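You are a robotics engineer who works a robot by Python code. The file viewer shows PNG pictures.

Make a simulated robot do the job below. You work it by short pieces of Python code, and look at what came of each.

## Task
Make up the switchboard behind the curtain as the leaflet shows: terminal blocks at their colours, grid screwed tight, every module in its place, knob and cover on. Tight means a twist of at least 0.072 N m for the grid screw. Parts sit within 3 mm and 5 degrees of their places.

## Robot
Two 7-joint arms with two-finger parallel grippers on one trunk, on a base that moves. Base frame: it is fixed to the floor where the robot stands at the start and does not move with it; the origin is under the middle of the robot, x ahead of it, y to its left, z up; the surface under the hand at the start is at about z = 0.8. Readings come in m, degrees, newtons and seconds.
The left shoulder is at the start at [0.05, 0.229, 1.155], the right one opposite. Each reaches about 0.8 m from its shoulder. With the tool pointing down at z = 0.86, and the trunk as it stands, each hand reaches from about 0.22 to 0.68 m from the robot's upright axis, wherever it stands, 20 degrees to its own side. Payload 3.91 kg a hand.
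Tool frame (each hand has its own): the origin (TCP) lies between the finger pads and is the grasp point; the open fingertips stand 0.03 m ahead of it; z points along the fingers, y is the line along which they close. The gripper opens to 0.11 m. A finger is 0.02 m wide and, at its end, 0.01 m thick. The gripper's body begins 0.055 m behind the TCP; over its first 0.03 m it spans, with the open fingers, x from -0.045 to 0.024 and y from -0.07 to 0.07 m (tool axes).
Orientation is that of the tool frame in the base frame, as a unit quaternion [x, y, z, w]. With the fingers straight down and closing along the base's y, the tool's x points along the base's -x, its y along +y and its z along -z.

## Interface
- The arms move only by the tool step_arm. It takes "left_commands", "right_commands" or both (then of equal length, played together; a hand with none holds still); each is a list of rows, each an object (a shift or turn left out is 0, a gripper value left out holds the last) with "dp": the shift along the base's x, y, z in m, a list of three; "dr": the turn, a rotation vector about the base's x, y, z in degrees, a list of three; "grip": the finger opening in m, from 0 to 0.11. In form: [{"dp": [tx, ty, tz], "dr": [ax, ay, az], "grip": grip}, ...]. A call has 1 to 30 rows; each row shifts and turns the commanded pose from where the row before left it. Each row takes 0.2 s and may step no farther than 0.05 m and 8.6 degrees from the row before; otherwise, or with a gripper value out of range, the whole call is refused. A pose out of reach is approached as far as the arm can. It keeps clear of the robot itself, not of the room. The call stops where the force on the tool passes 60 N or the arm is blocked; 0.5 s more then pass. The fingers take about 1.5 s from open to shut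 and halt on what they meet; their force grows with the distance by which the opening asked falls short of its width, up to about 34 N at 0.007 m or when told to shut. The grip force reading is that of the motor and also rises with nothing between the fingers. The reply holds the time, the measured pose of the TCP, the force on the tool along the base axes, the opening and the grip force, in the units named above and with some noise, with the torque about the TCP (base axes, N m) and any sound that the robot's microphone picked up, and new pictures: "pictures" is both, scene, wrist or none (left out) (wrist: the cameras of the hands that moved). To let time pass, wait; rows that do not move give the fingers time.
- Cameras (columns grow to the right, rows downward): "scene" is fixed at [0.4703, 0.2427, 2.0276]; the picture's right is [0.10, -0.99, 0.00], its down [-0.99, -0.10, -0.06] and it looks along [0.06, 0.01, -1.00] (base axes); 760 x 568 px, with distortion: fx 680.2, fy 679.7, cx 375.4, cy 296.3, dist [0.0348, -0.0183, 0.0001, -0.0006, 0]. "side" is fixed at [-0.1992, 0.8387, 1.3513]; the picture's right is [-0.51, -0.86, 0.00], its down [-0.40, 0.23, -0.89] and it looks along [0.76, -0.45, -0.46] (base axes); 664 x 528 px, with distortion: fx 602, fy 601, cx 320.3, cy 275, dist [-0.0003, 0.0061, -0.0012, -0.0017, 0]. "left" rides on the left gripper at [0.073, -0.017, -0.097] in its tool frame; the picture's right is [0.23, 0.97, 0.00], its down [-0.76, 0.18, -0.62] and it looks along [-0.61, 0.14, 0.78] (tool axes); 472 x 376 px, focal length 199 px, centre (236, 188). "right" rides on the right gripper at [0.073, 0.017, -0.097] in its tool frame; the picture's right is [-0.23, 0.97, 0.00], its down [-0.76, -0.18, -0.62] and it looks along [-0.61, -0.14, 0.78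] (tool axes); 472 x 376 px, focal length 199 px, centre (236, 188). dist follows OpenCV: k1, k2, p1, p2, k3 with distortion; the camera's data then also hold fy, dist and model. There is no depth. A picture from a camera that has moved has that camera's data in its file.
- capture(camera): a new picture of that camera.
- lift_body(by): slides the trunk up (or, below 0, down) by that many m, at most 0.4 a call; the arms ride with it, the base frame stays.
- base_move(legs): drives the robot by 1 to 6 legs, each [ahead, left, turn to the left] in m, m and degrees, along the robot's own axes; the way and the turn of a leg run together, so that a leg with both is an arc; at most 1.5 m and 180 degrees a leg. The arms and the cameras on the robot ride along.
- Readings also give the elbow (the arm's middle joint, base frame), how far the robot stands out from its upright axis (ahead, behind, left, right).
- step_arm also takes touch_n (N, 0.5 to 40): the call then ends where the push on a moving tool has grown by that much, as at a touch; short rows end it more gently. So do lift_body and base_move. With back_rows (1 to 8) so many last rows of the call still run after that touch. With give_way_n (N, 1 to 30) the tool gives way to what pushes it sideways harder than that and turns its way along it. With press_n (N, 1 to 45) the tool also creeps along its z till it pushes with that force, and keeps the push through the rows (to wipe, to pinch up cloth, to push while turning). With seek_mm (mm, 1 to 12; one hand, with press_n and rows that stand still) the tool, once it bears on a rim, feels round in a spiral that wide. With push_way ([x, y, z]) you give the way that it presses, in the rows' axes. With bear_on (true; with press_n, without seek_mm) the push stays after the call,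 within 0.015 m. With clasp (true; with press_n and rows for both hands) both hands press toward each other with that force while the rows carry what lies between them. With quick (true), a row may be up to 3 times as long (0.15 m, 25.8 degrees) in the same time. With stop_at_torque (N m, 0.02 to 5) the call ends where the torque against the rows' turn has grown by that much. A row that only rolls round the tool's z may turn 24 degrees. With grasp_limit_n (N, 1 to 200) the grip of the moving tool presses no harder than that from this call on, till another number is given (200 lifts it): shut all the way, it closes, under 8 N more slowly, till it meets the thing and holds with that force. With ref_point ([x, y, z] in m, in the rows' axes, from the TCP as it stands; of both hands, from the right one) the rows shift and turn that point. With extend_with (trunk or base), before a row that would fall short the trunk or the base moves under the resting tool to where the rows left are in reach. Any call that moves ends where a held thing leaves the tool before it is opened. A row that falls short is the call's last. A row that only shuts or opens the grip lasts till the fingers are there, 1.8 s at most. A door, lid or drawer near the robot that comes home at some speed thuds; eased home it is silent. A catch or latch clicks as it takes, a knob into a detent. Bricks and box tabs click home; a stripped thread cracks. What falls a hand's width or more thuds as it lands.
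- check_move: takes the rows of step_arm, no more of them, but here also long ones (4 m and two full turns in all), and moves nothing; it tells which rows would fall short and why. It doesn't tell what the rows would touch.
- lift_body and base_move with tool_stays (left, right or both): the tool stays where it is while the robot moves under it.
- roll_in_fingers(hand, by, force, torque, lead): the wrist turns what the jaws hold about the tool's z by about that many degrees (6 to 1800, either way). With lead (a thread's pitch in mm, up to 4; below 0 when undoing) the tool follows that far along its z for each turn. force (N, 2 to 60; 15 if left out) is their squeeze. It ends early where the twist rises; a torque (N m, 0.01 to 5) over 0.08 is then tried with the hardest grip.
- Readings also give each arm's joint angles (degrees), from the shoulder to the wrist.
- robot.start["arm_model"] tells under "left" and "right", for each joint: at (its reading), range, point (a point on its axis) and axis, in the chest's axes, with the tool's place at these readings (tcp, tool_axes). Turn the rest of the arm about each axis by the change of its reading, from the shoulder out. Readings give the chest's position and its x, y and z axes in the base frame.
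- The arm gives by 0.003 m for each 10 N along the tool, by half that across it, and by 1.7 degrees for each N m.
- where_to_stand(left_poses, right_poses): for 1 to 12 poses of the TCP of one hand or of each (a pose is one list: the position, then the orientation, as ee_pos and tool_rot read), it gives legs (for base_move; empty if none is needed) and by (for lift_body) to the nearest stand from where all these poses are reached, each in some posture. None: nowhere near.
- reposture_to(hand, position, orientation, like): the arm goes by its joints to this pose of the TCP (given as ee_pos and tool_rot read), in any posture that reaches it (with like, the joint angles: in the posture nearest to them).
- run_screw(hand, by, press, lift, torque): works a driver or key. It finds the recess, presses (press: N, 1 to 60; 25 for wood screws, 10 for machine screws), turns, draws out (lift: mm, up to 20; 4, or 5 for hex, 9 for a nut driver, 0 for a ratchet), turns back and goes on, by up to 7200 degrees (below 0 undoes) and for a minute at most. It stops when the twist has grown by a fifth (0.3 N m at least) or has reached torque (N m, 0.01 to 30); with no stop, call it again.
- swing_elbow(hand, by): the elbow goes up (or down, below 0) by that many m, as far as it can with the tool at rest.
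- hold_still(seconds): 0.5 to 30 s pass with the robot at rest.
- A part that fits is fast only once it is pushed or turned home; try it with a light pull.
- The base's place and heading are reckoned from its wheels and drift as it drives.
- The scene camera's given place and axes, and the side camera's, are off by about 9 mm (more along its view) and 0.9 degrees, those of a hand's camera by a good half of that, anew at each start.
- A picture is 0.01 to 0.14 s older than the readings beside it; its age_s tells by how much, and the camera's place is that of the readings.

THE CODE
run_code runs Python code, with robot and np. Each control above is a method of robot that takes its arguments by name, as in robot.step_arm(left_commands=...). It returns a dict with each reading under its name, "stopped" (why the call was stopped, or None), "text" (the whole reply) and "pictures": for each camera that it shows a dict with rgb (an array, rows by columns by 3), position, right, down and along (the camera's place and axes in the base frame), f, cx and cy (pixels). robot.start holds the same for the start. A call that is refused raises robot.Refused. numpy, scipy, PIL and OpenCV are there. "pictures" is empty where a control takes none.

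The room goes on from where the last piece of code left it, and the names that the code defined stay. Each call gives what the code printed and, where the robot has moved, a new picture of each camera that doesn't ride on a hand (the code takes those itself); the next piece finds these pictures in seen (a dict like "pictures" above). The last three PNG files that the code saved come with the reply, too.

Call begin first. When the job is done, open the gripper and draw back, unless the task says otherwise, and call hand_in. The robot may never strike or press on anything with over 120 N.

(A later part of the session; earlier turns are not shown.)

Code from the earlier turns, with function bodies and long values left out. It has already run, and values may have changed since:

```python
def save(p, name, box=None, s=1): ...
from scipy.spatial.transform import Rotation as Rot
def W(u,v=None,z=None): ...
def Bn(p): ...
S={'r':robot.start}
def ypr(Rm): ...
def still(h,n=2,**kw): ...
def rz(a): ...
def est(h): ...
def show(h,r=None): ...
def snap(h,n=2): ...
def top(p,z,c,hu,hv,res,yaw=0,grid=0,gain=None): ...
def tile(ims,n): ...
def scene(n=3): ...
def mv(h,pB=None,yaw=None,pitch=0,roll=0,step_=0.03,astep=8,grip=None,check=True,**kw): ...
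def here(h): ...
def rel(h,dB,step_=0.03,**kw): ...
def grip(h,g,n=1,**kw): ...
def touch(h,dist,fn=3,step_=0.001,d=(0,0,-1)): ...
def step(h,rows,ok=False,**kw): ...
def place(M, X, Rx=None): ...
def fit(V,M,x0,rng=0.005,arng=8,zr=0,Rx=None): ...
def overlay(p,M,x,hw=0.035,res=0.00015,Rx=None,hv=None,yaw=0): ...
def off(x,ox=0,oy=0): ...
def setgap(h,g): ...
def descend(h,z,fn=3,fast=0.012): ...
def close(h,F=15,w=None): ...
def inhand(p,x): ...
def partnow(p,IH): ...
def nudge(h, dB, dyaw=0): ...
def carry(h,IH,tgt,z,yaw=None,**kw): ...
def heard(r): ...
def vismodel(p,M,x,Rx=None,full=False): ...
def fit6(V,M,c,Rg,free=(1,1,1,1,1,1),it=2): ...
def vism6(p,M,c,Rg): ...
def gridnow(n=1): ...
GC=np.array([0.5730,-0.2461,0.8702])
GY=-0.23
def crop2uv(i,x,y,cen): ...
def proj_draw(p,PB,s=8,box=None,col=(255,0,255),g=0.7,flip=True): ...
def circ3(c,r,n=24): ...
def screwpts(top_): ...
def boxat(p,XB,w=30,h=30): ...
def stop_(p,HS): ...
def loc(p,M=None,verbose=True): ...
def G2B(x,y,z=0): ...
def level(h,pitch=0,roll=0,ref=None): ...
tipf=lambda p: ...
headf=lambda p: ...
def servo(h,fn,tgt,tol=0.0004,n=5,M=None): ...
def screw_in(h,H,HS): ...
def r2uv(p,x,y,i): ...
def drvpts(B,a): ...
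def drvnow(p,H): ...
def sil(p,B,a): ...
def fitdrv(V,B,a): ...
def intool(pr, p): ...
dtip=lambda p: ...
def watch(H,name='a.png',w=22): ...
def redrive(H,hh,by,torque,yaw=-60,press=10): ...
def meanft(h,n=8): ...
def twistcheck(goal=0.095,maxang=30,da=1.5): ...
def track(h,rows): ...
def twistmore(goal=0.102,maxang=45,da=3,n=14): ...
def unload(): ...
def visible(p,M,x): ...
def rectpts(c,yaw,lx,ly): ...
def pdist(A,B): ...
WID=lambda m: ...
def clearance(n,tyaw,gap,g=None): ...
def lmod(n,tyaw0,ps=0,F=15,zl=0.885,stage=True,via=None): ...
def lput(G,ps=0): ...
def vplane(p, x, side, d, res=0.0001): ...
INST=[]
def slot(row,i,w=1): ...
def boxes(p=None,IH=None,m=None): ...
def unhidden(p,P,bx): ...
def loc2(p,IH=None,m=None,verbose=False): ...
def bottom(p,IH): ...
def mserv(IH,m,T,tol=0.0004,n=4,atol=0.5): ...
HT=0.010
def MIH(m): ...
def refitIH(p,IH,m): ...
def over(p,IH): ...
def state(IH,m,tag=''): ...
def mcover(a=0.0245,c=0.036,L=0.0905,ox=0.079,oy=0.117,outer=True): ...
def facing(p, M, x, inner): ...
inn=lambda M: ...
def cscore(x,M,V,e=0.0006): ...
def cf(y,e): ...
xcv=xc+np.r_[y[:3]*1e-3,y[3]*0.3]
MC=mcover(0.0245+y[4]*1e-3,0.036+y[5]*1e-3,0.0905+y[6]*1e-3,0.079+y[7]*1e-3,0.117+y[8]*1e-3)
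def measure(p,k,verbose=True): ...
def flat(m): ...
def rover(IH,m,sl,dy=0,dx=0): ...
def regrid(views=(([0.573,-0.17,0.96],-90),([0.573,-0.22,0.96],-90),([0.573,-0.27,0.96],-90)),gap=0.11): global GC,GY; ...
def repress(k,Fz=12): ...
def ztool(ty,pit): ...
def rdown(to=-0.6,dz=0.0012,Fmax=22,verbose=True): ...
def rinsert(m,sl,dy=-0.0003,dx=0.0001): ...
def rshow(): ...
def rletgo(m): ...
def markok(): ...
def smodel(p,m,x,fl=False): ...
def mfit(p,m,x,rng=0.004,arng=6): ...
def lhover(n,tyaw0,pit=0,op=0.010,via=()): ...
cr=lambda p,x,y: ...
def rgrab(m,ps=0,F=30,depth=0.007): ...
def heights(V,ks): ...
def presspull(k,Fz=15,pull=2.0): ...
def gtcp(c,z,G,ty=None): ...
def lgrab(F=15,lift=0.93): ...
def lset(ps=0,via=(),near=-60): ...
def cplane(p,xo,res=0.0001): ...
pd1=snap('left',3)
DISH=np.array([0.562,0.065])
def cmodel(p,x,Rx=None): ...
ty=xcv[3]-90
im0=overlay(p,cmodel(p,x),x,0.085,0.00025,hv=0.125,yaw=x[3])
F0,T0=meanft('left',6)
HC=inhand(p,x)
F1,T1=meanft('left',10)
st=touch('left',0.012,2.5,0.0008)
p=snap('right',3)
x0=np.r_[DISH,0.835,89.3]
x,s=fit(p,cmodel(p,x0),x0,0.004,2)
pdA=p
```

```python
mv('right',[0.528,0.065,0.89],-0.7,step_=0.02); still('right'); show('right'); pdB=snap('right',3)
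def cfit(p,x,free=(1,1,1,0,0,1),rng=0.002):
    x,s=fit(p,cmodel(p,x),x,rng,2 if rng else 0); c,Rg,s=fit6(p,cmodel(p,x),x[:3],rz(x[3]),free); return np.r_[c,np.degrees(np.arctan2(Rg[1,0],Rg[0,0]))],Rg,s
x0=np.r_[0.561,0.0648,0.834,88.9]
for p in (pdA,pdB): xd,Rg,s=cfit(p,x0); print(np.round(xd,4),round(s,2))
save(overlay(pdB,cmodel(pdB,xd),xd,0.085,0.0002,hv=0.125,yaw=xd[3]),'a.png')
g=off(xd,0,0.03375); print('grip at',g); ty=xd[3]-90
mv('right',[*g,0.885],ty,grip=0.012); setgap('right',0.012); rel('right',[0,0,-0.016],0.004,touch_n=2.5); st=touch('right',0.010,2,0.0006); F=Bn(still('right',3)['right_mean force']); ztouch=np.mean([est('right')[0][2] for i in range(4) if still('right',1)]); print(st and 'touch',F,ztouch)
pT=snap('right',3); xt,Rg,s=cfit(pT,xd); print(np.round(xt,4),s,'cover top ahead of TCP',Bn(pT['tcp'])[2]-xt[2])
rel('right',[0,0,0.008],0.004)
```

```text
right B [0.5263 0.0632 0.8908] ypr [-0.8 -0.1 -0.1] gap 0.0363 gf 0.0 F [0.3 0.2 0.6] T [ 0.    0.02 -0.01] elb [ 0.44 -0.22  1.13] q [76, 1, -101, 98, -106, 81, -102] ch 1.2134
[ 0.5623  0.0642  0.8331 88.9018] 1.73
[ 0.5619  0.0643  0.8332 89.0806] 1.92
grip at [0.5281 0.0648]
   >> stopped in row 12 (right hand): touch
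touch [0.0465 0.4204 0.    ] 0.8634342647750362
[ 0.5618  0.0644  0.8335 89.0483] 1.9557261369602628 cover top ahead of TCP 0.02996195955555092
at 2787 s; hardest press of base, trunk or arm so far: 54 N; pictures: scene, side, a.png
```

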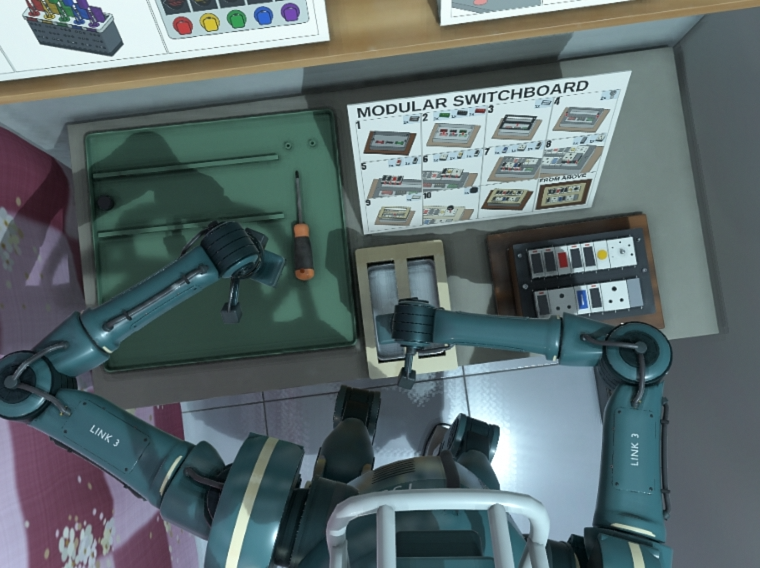

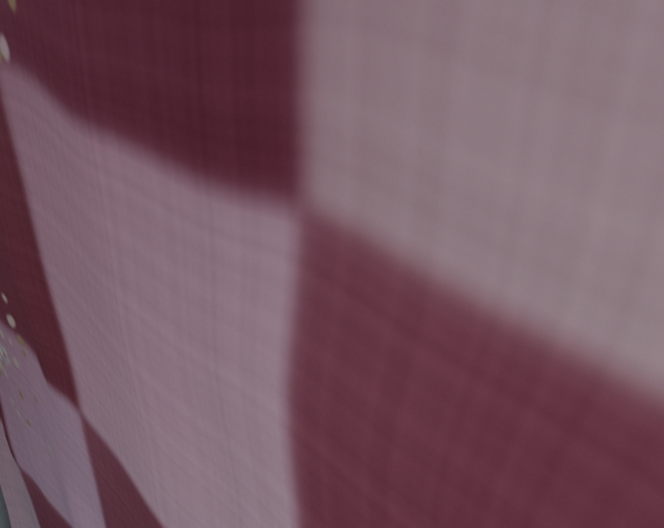

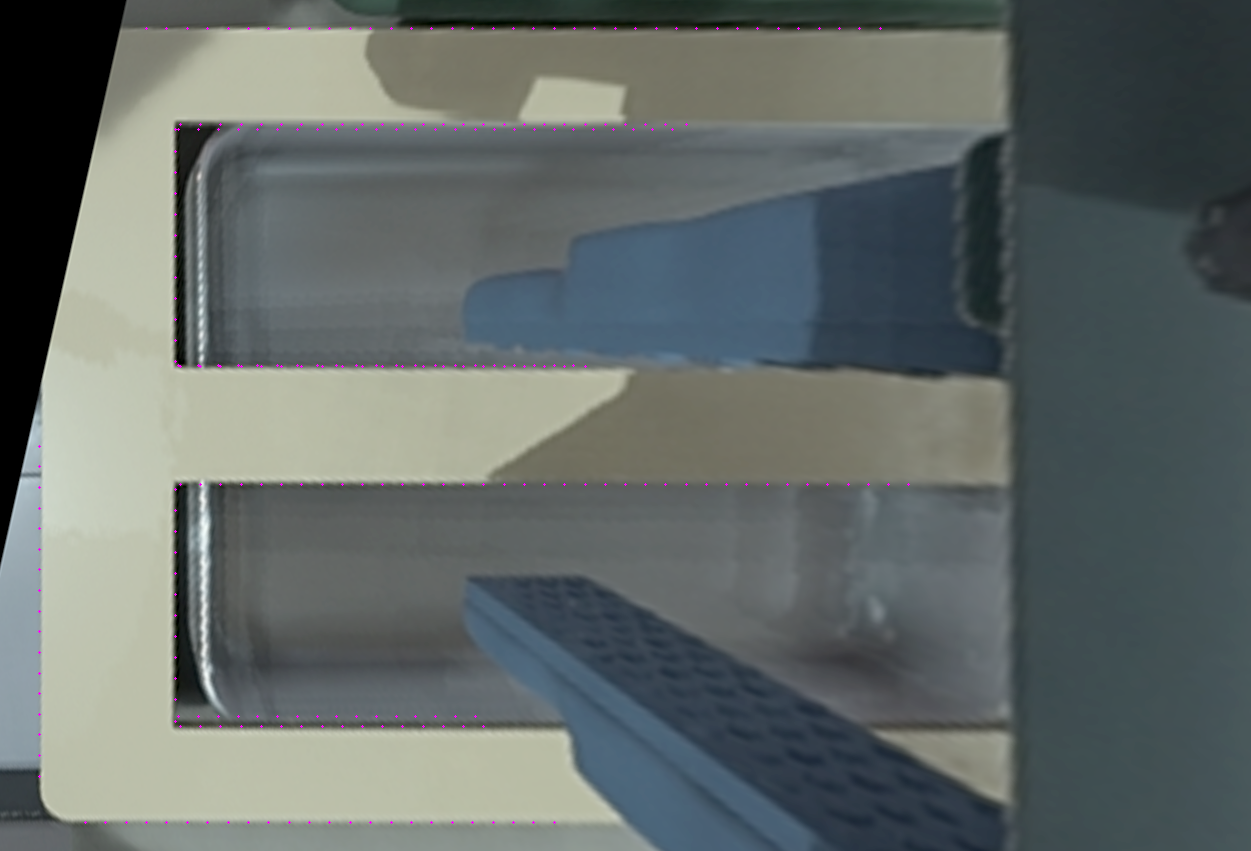

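```python
setgap('right',0.031); rel('right',[0,0,0.8612-est('right')[0][2]],0.002,touch_n=2.5); still('right')
for i in range(5):
    p=snap('right',2); x,Rg,s=cfit(p,xt,rng=0); a=inhand(p,x)[0]; print('in tool',np.round(a*1e3,1))
    if 0.0266<a[2]<0.0275: break
    rel('right',[0,0,-(a[2]-0.0271)*0.8],0.001); still('right')
close('right',24,0.0235)
p=snap('right',3); x,Rg,s=cfit(p,xt,rng=0); HC=inhand(p,x); print('in hand',np.round(HC[0]*1e3,1),HC[1],s)
rel('right',[0,0,0.004],0.001); still('right'); p=snap('right',3); x,Rg,s=cfit(p,partnow(p,HC),(1,1,1,1,1,1),0); print(np.round(inhand(p,x)[0]*1e3,1),'tilt',np.round(Rot.from_matrix(rz(-x[3])@Rg).as_rotvec(degrees=True),2),round(s,2),S['r']['right_finger_gap'])
rel('right',[0,0,0.012],0.003); still('right',5); p=snap('right',3); x,Rg,s=cfit(p,partnow(p,HC),(1,1,1,1,1,1),0); print(np.round(inhand(p,x)[0]*1e3,1),'tilt',np.round(Rot.from_matrix(rz(-x[3])@Rg).as_rotvec(degrees=True),2),round(s,2),S['r']['right_finger_gap'])
x=partnow(p,HC); save(overlay(p,cmodel(p,x),x,0.085,0.0002,hv=0.125,yaw=x[3]),'a.png')
```

```text
in tool [-34.1  -0.3  28.2]
in tool [-34.3   0.7  27.2]
closed gap 0.0218 gf 22.1 F [-0.2  0.2 -0. ]
in hand [-34.3   0.2  27.2] 90.0550923305533 1.9324947699315131
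[-34.3   0.1  27. ] tilt [-0.14  0.01  0.  ] 1.93 0.0218
[-34.2  -0.   27.2] tilt [-0.03  0.05  0.  ] 1.82 0.0218
at 2795 s; hardest press of base, trunk or arm so far: 54 N; pictures: scene, side, a.png
```

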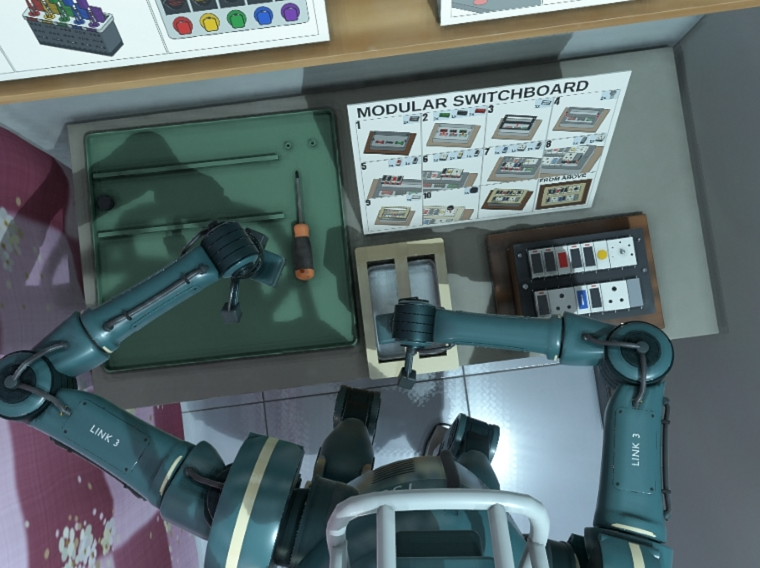

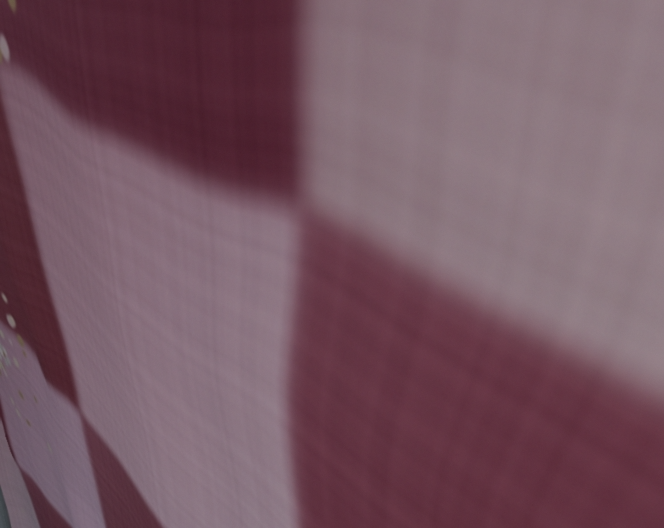

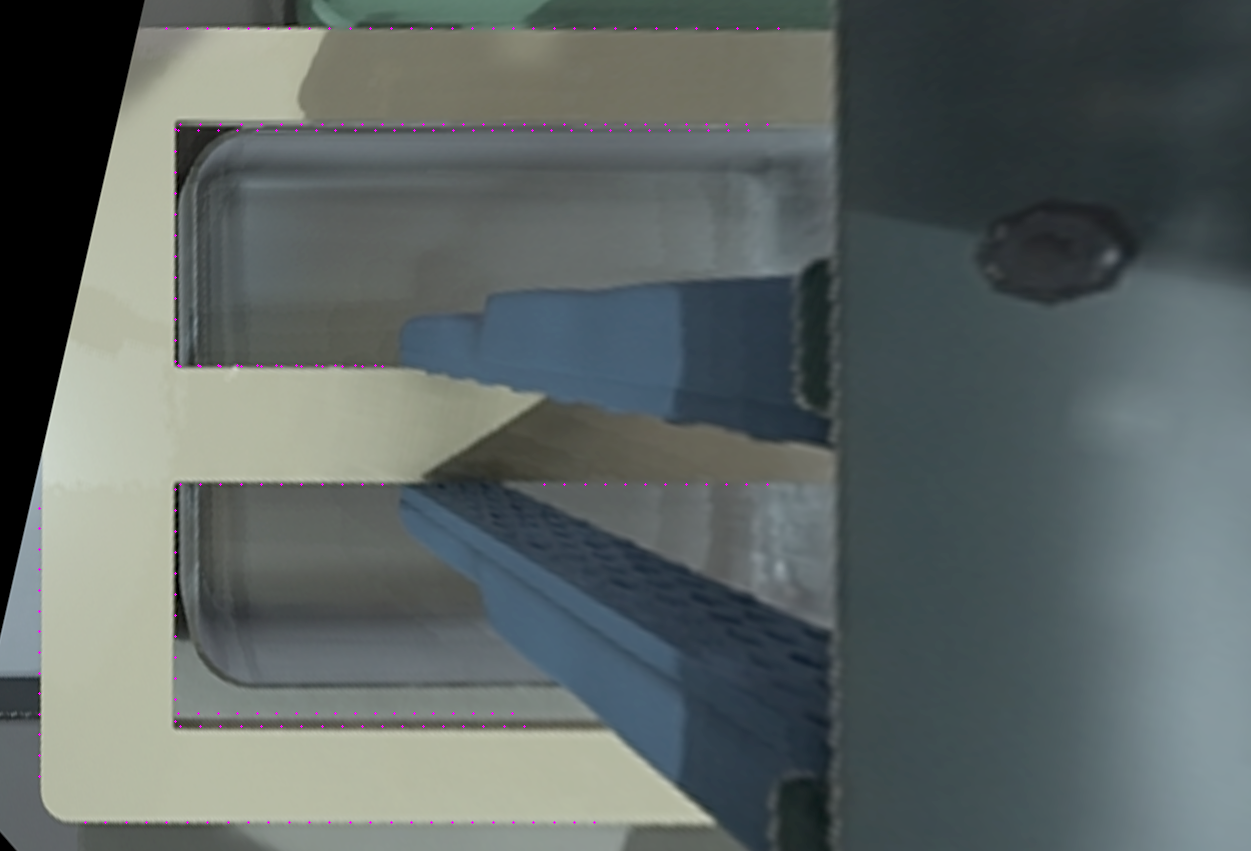

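```python
OFFS=[(0.8,0.2),(0.5,-0.3),(0.4,-0.1),(0.4,-0.2),(0.3,-0.3),(0.4,-0.3),(0.15,-0.3),(0.4,0.1),(0.2,-0.25),(0.5,-0.3),(0.3,-0.2),(0.2,-0.25),(0.5,-0.2)]
MB_=[]
for k,((m,r_,y),(ou,ov)) in enumerate(zip(INST,OFFS)):
    M=flat(m).copy(); w=WID(m); side=(np.abs(np.abs(M[:,1])-w/2)<1e-4)&(np.abs(M[:,4])>0.99)
    keep=~side|((k in(0,7))&(M[:,1]>0))
    M=M[keep]; ends=(np.abs(np.abs(M[:,0])-0.024)<1e-5); M[ends,5]*=0.5
    M[:,0]+=0.036*r_+ou*1e-3; M[:,1]+=y+ov*1e-3; M[:,2]+=HT+(0.0006 if w>0.03 else 0); MB_.append(M)
MBOARD=np.vstack(MB_)
def through(p,P,xc_,mg=0.0008):
    c=Bn(p['position']); ok=np.ones(len(P),bool)
    for dz in (0,-0.003):
        t=(xc_[2]+dz-c[2])/(P[:,2]-c[2]); Q=(c+t[:,None]*(P-c)-xc_[:3])@rz(xc_[3])
        ok&=((np.abs(np.abs(Q[:,0])-0.036)<0.0245-mg)&(np.abs(Q[:,1])<0.0905-mg))|(t>1)
    return ok
def loc3(p,HC=None,verbose=False):
    x0=np.r_[GC,GY]; M=MBOARD
    if HC is not None: M=M[through(p,place(M,x0)[0],partnow(p,HC))]
    Mv=vismodel(p,M,x0); x,s=fit(p,Mv,x0,0.003,0); c,Rg,s=fit6(p,Mv,x[:3],rz(GY),(1,1,1,0,0,1)); yw=np.degrees(np.arctan2(Rg[1,0],Rg[0,0]))
    if verbose: print('  board mm',np.round((c-GC)*1e3,2),'yaw',round(yw-GY,2),'n',len(Mv),'s',round(s,2))
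    return np.r_[c,yw],Mv
def crel(p,HC,verbose=True,refit=True):
    xb,Mv=loc3(p,HC); xc_=partnow(p,HC)
    if refit: xc_,Rg,s=cfit(p,xc_,(1,1,1,0,0,1),0)
    d=(xc_[:3]-xb[:3])@rz(xb[3]); a=(xc_[3]-xb[3]+90)%180-90
    if verbose: print('  cover off mm',np.round(d*1e3,2),'deg',round(a,2),'n',len(Mv),'tilt',np.round(ypr(p['Rt'])[1:],2),'in hand z',round(inhand(p,xc_)[0][2]*1e3,1))
    return d,a,xb,xc_,Mv
def cshow(p,xb,xc_,Mv,name='a.png'):
    save(proj_draw(p,np.vstack([place(Mv,xb)[0],place(cmodel(p,xc_),xc_)[0]]),4,(0,0,472,260)),name)
HC=(np.array([-0.03425,0.0001,0.0272]),90.05)
rel('right',[0,0,0.942-here('right')[2]],0.012); mv('right',[0.555,0.035,0.942],-1,step_=0.015); mv('right',[0.56,-0.02,0.942],-90,step_=0.012,astep=5); show('right')
carry('right',HC,[GC[0]+0.0004,GC[1],GY],0.942,yaw=-90,step_=0.015); still('right',3); show('right')
p=snap('right',3); d,a,xb,xc_,Mv=crel(p,HC); cshow(p,xb,xc_,Mv)
```

```text
right B [ 0.5606 -0.0208  0.9422] ypr [-90.2  -0.1  -0.1] gap 0.0218 gf 22.0 F [ 0.7  0.1 -1.6] T [ 0.05 -0.01 -0.01] elb [ 0.42 -0.28  1.15] q [78, 14, -91, 100, -103, 88, -25] ch 1.2134
right B [ 0.5722 -0.2127  0.942 ] ypr [-90.1  -0.1  -0.1] gap 0.0218 gf 22.3 F [ 0.1 -0.2 -1. ] T [ 0.04 -0.02  0.01] elb [ 0.32 -0.38  1.17] q [79, 38, -90, 98, -100, 85, -53] ch 1.2134
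  cover off mm [ 1.69 -0.57 45.03] deg 0.17 n 295 tilt [-0.08 -0.06] in hand z 27.3
at 2805 s; hardest press of base, trunk or arm so far: 54 N; pictures: scene, side, a.png
```

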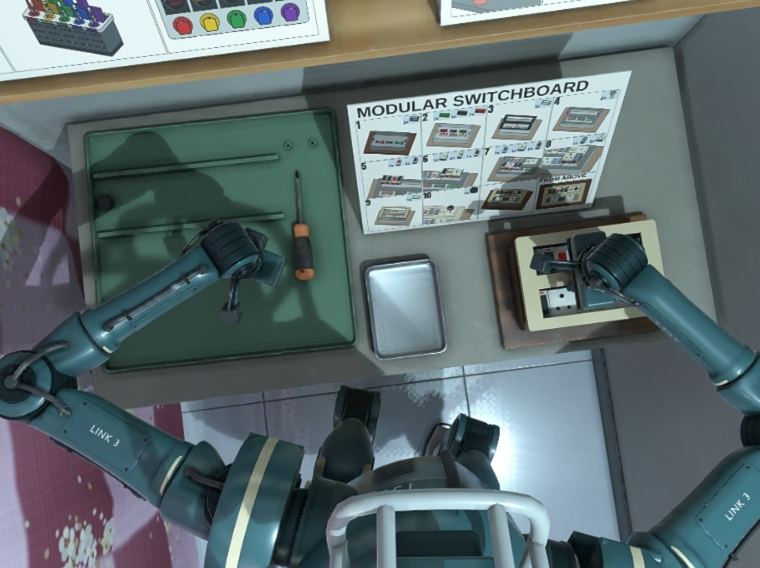

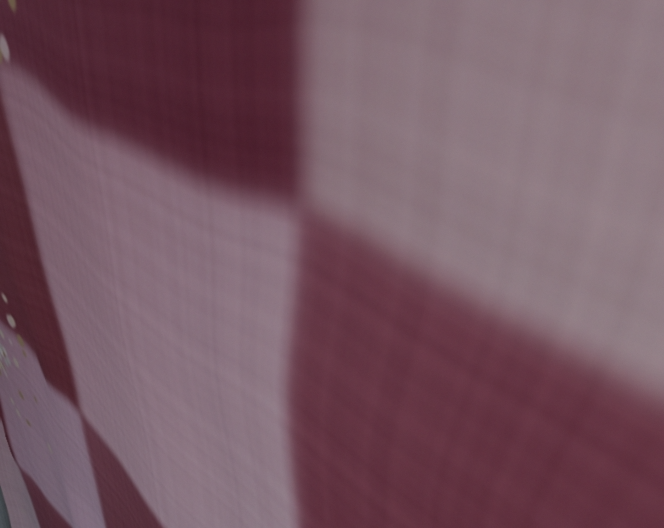

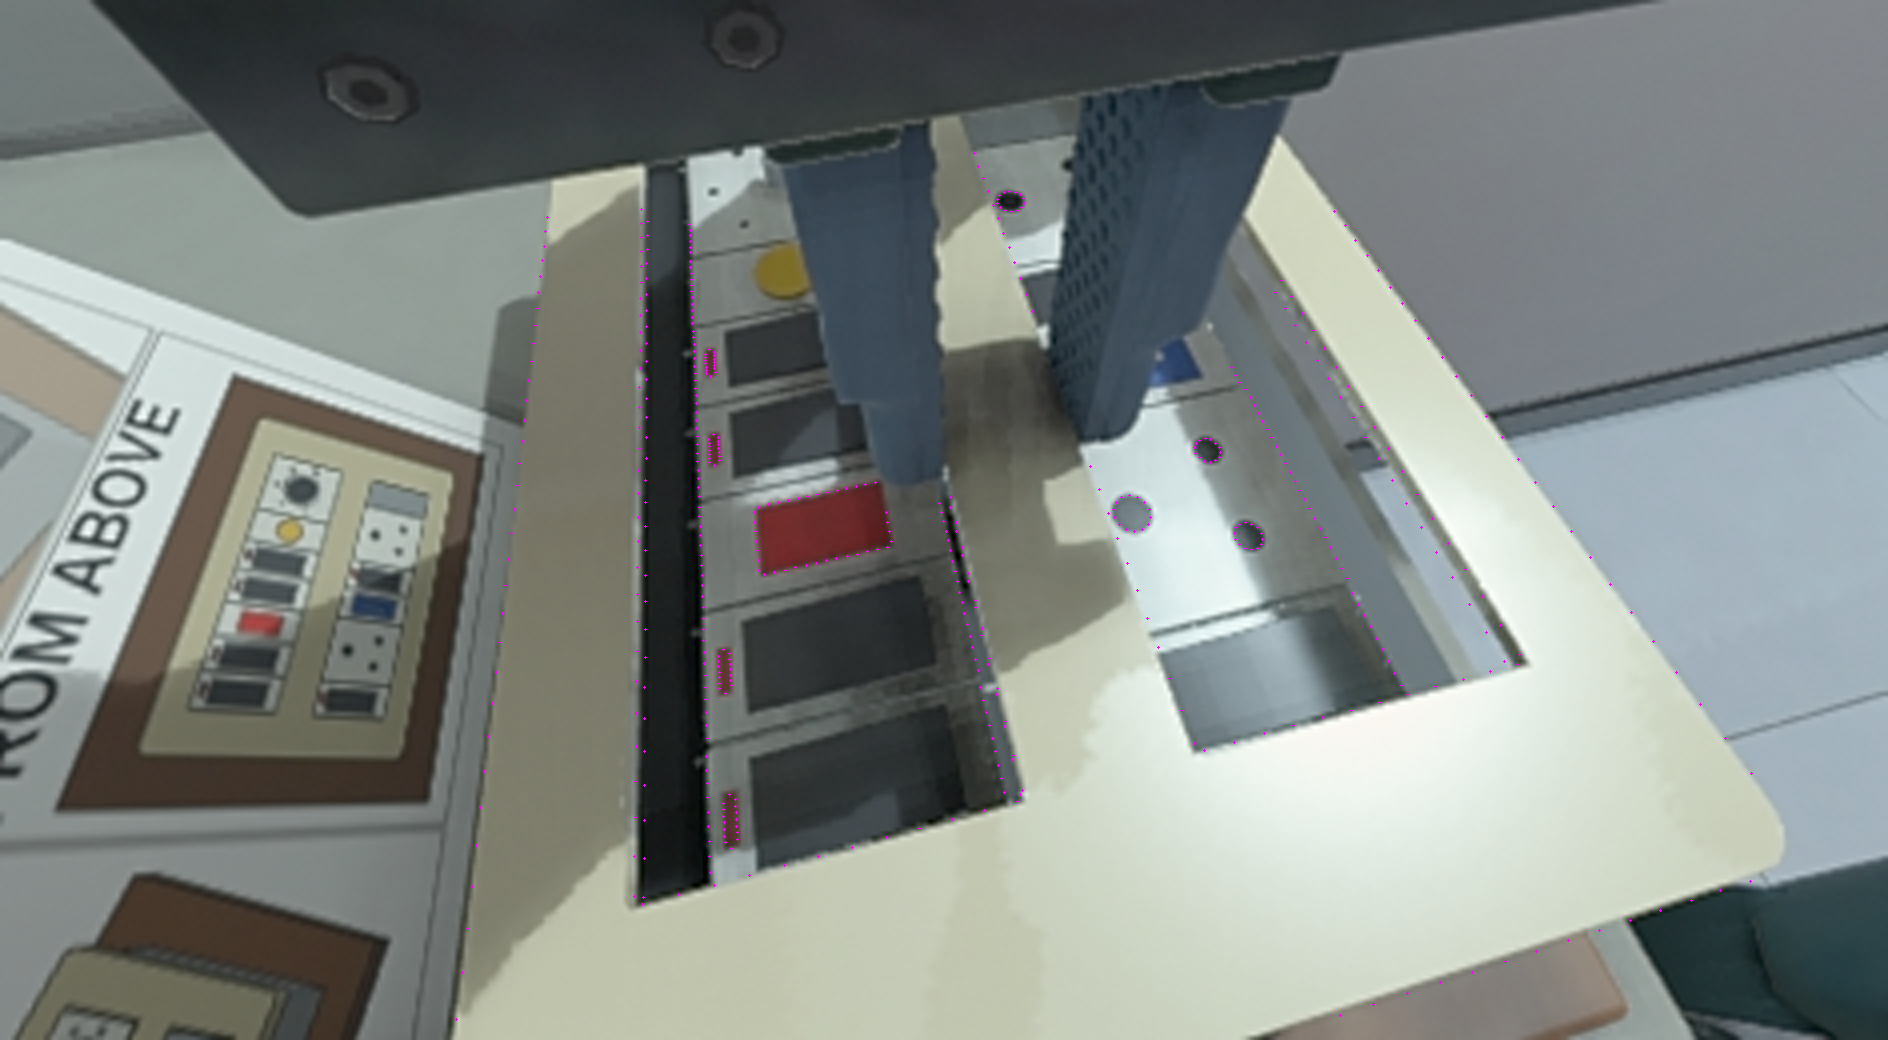

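```python
CT=np.array([0.00042,0.0])
def cservo(n=4,tol=0.00035,atol=0.12):
    for i in range(n+1):
        p=snap('right',2); d,a,xb,xc_,Mv=crel(p,HC); e=CT-d[:2]
        if (np.linalg.norm(e)<tol and abs(a)<atol) or i==n: return p,d,a,xb,xc_,Mv
        k=np.linalg.norm(e); dy=-a*0.8 if abs(a)>atol*0.7 else 0; e=e*max(0.5,(k-0.0005)/k); e[0]-=np.radians(dy)*0.034; nudge('right',e,dy)
rel('right',[-0.0009,0.0004,-0.025],0.003,touch_n=2.5); still('right')
p,d,a,xb,xc_,Mv=cservo()
F0,T0=meanft('right',6); print(np.round(F0,1),np.round(T0,3)); cshow(p,xb,xc_,Mv)
```

```text
cover off mm [ 0.76  0.35 20.54] deg 0.4 n 281 tilt [-0.12 -0.04] in hand z 27.1
  cover off mm [ 0.44 -0.3  20.37] deg -0.28 n 274 tilt [-0.14 -0.06] in hand z 27.0
  cover off mm [ 0.61 -0.23 20.4 ] deg -0.18 n 266 tilt [-0.16 -0.04] in hand z 27.0
  cover off mm [ 0.14  0.75 19.37] deg 0.11 n 268 tilt [-0.17  0.22] in hand z 27.2
  cover off mm [ 0.87  0.71 19.73] deg 0.13 n 279 tilt [-0.14  0.17] in hand z 27.2
[-0.2 -0.3 -0.8] [ 0.037  0.003 -0.005]
at 2814 s; hardest press of base, trunk or arm so far: 54 N; pictures: scene, side, a.png
```

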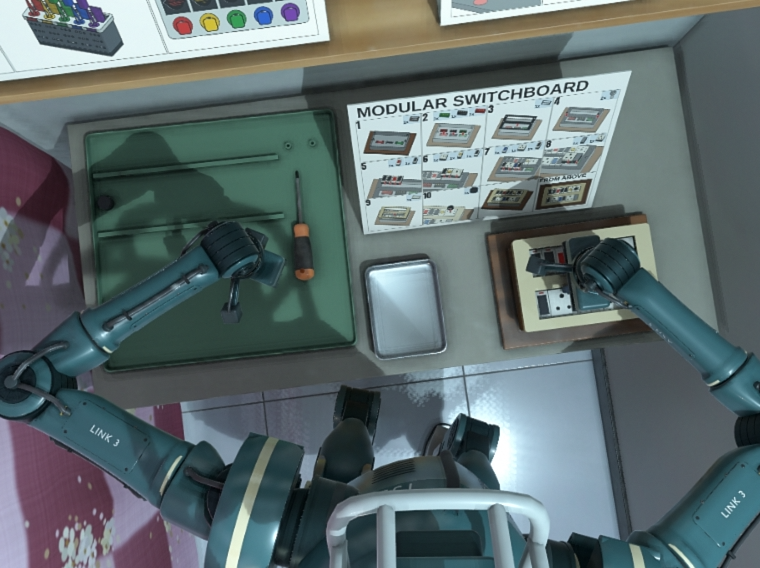

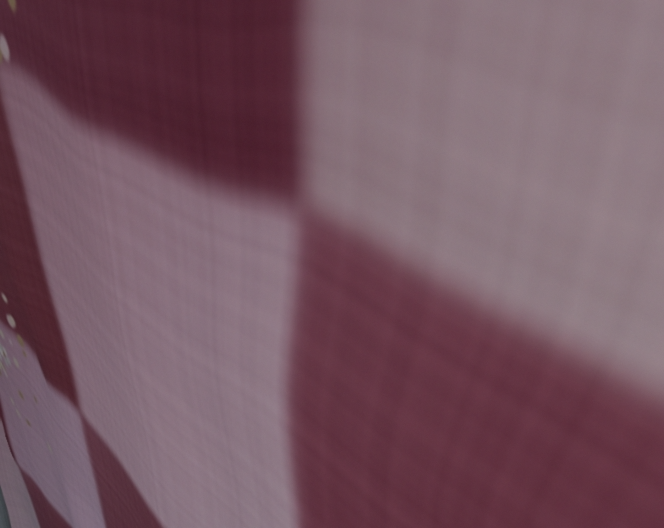

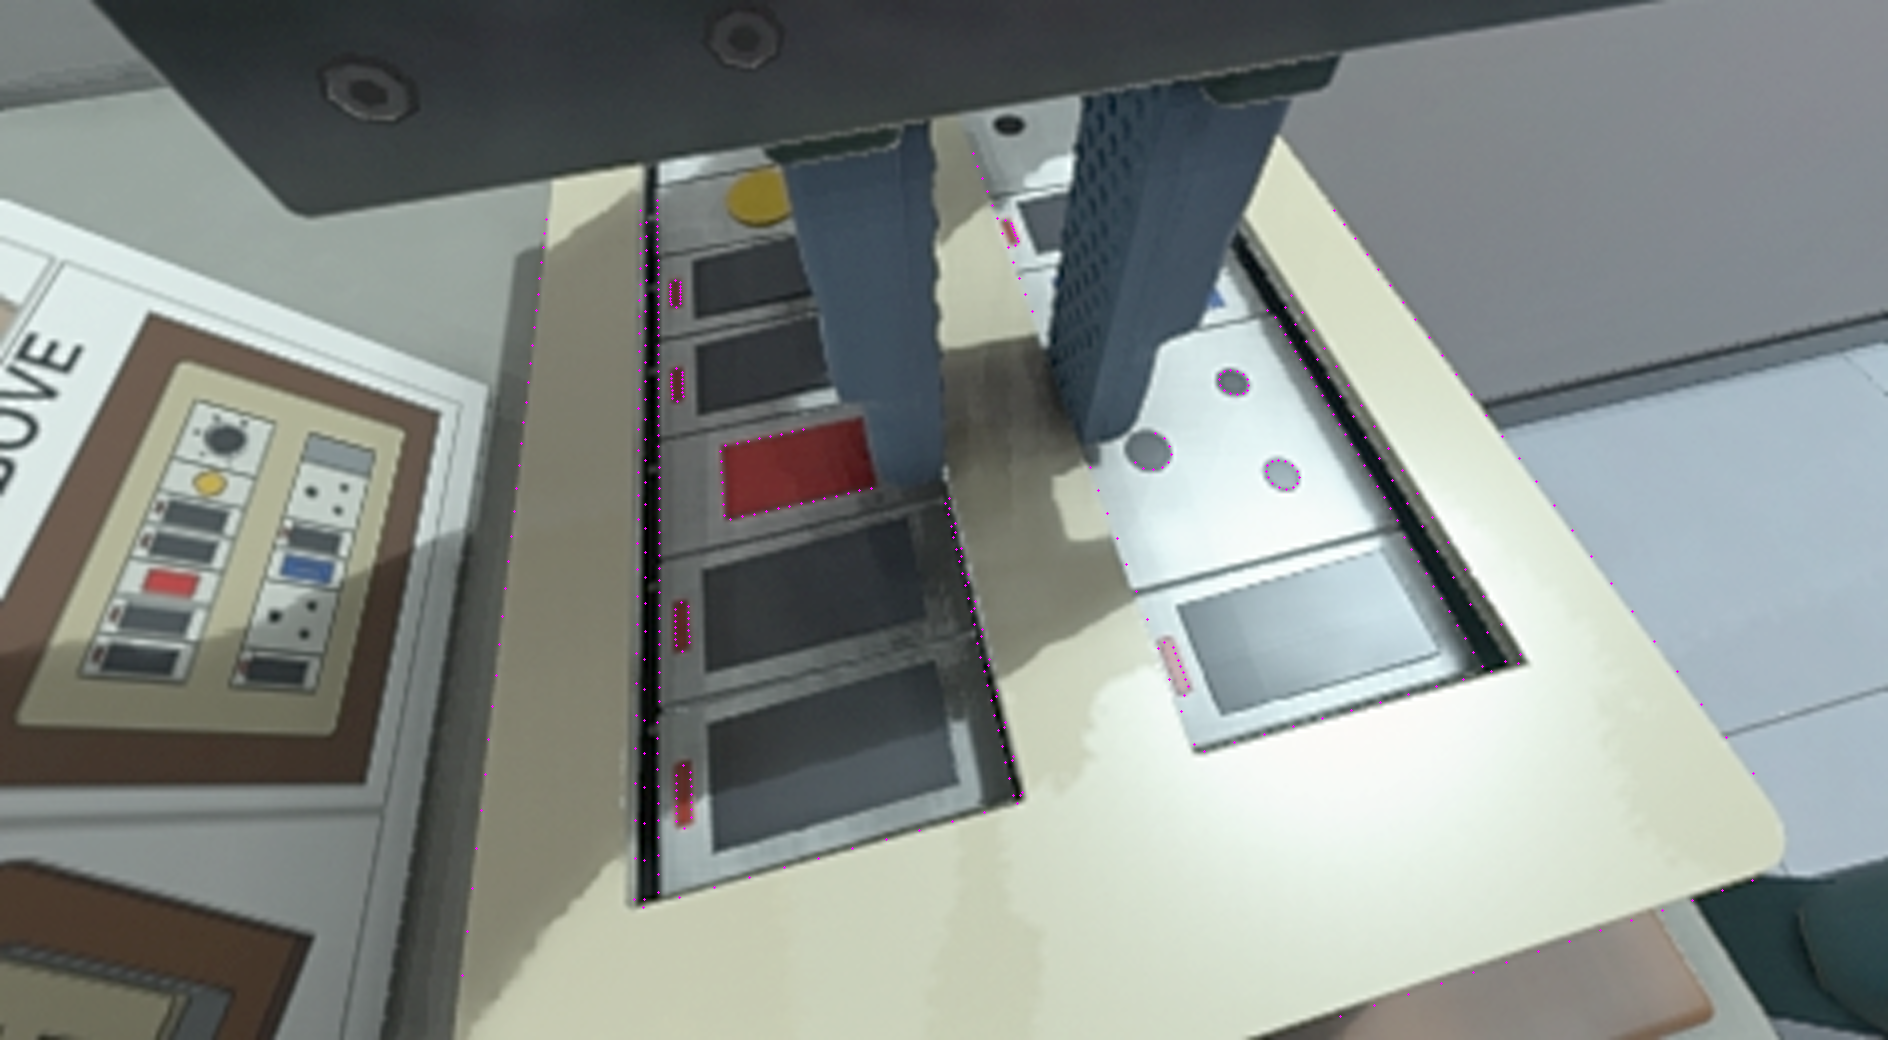

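```python
e=CT-d[:2]; aa=a
for i in range(16):
    c=np.clip(e*0.5,-0.0004,0.0004); r=step('right',[{'dp':W([c[0],c[1],-0.0007]).tolist(),'dr':[0,0,float(np.clip(-aa*0.3,-0.08,0.08))]}]); hs=heard(r); r=still('right',3); hs+=heard(r); F=Bn(r['right_mean force'])
    p=snap('right',2); d,aa,xb,xc_,Mv=crel(p,HC,False); e=CT-d[:2]; print(i,'off',np.round(d*1e3,2),'deg',round(aa,2),'F',np.round(F-F0,1),'T',np.round(Bn(r['right_wrist_torque'])-T0,2),'inhand z',round(inhand(p,xc_)[0][2]*1e3,1),hs)
    if F[2]-F0[2]>1.5 or hs: break
cshow(p,xb,xc_,Mv)
```

```text
0 off [ 0.86  0.64 18.51] deg 0.13 F [ 0.   0.4 -0. ] T [-0.02  0.01  0.03] inhand z 27.3 []
1 off [ 0.75 -0.63 18.38] deg 0.12 F [0.4 0.5 0.1] T [ 0.   -0.   -0.02] inhand z 27.1 []
2 off [-0.06 -0.55 17.61] deg 0.28 F [ 0.4 -0.   0.2] T [-0.01 -0.01  0.  ] inhand z 27.2 []
3 off [-0.59 -0.87 16.06] deg -0.11 F [0.  0.4 0.2] T [ 0.01 -0.01  0.03] inhand z 27.3 []
4 off [ 1.13 -0.24 15.56] deg 0.46 F [ 0.3  0.6 -0.5] T [-0.01  0.   -0.05] inhand z 27.3 []
5 off [ 0.47 -0.26 14.81] deg 0.5 F [ 0.5  0.5 -0. ] T [-0.06  0.   -0.  ] inhand z 27.3 []
6 off [ 0.59 -0.19 14.34] deg 0.4 F [0.1 0.4 0.1] T [0.03 0.01 0.02] inhand z 27.3 []
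7 off [-0.11  0.15 14.05] deg -0.3 F [0.3 0.4 0.1] T [-0.03  0.01 -0.  ] inhand z 27.4 []
8 off [-0.04 -0.52 13.92] deg -0.28 F [0.1 0.8 1.8] T [-0.14  0.02  0.02] inhand z 27.3 []
at 2825 s; hardest press of base, trunk or arm so far: 54 N; pictures: scene, side, a.png
```

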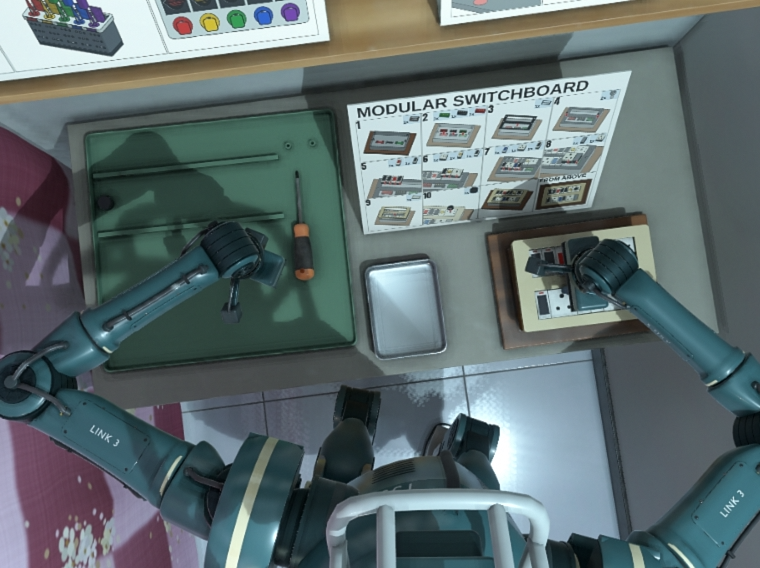

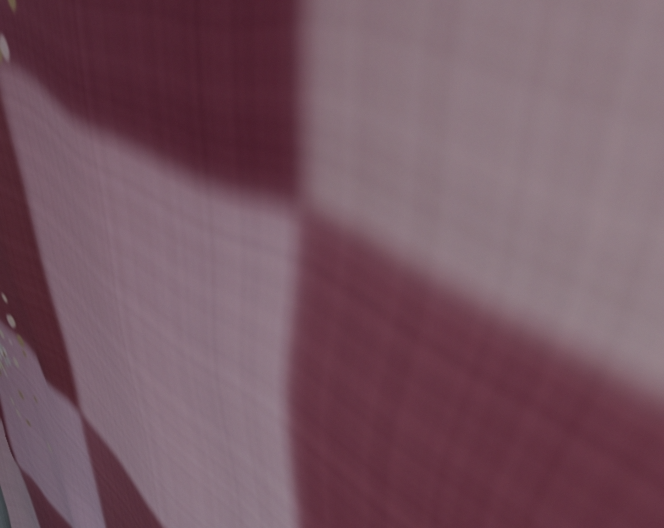

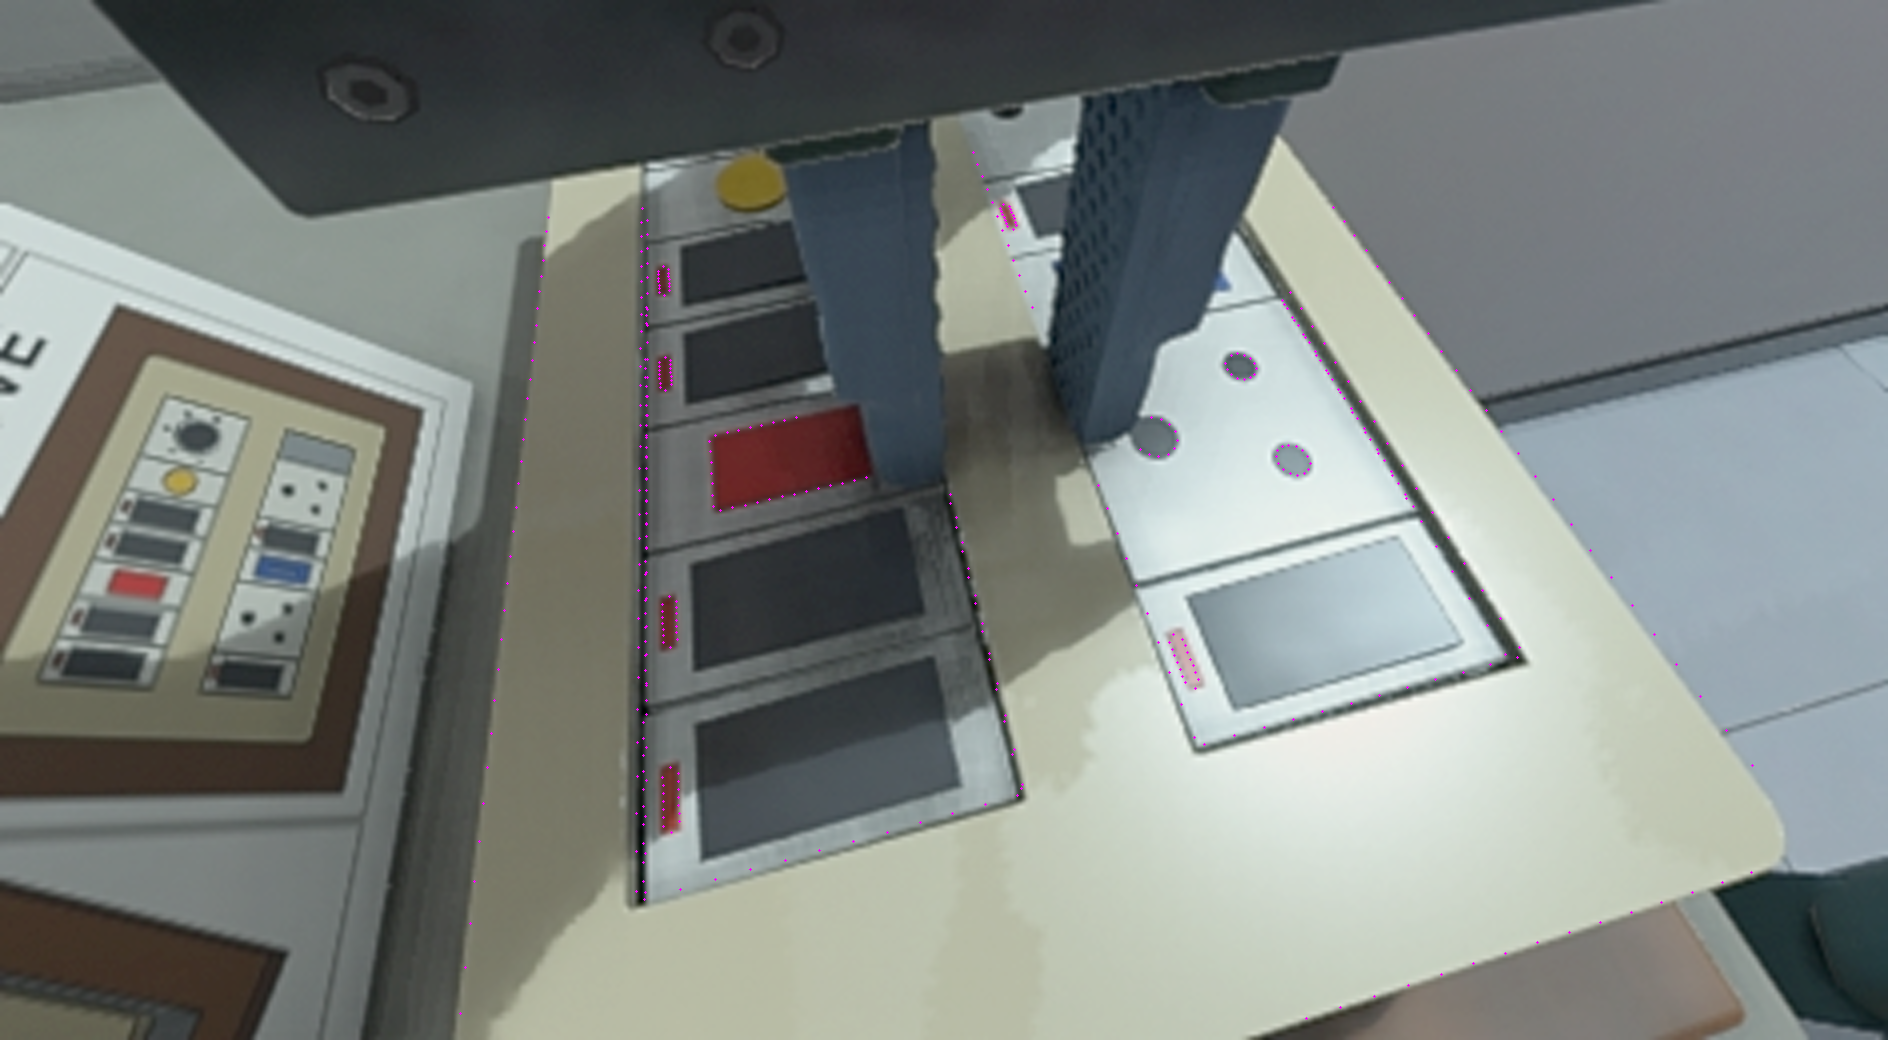

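```python
for i in range(10):
    c=np.clip(e*0.6,-0.0003,0.0003); dF=F-F0; dz=-0.0005 if dF[2]<1.2 else (0.0004 if dF[2]>3 else 0)
    r=step('right',[{'dp':W([c[0],c[1],dz]).tolist(),'dr':[0,0,float(np.clip(-aa*0.3,-0.07,0.07))]}]); hs=heard(r); r=still('right',4); hs+=heard(r); F=Bn(r['right_mean force'])
    T=meanft('right',3)[1]; p=snap('right',3); d,aa,xb,xc_,Mv=crel(p,HC,False); e=CT-d[:2]; print(i,'off',np.round(d*1e3,2),'deg',round(aa,2),'F',np.round(F-F0,1),'T',np.round(T-T0,2),'inhand z',round(inhand(p,xc_)[0][2]*1e3,1),hs)
    if (np.linalg.norm(e)<0.0003 and abs(aa)<0.13 and F[2]-F0[2]>1) or hs: break
save(top(p,xb[2]+0.011,np.r_[off(xb,0,0.04),0],0.08,0.08,0.0001,yaw=xb[3],gain=0.6),'a.png')
```

```text
0 off [-0.18 -0.62 13.63] deg -0.3 F [ 0.4 -0.   1.1] T [-0.17 -0.    0.02] inhand z 27.3 []
1 off [ 0.29  0.69 13.64] deg -0.16 F [-1.5 -0.7  0.8] T [-0.15  0.07  0.08] inhand z 27.4 []
2 off [ 0.31  0.9  13.79] deg -0.16 F [-2.3 -0.5  0.7] T [-0.13  0.07  0.09] inhand z 27.4 []
3 off [ 0.58  1.16 13.29] deg 0.15 F [-0.1  0.3  1.7] T [-0.01  0.02 -0.04] inhand z 27.2 []
4 off [ 0.57  0.79 13.05] deg 0.15 F [1.  0.7 1.7] T [-0.01  0.   -0.02] inhand z 27.2 []
5 off [ 0.57  0.08 12.71] deg 0.21 F [0.9 2.7 3.3] T [ 0.07  0.01 -0.06] inhand z 27.0 []
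6 off [ 0.38 -0.89 13.16] deg -0.15 F [0.  0.5 1.2] T [-0.04  0.03  0.02] inhand z 27.0 []
7 off [ 0.4  -0.81 13.17] deg -0.12 F [-1.  -2.   3.1] T [-0.05  0.08  0.11] inhand z 27.0 []
8 off [ 0.39 -0.81 13.18] deg -0.13 F [-0.9 -2.   3.1] T [-0.05  0.08  0.1 ] inhand z 27.0 []
9 off [ 0.37  1.02 13.25] deg -0.16 F [-0.5  0.5  0.8] T [0.01 0.02 0.03] inhand z 27.2 []
at 2847 s; hardest press of base, trunk or arm so far: 54 N; pictures: scene, side, a.png
```

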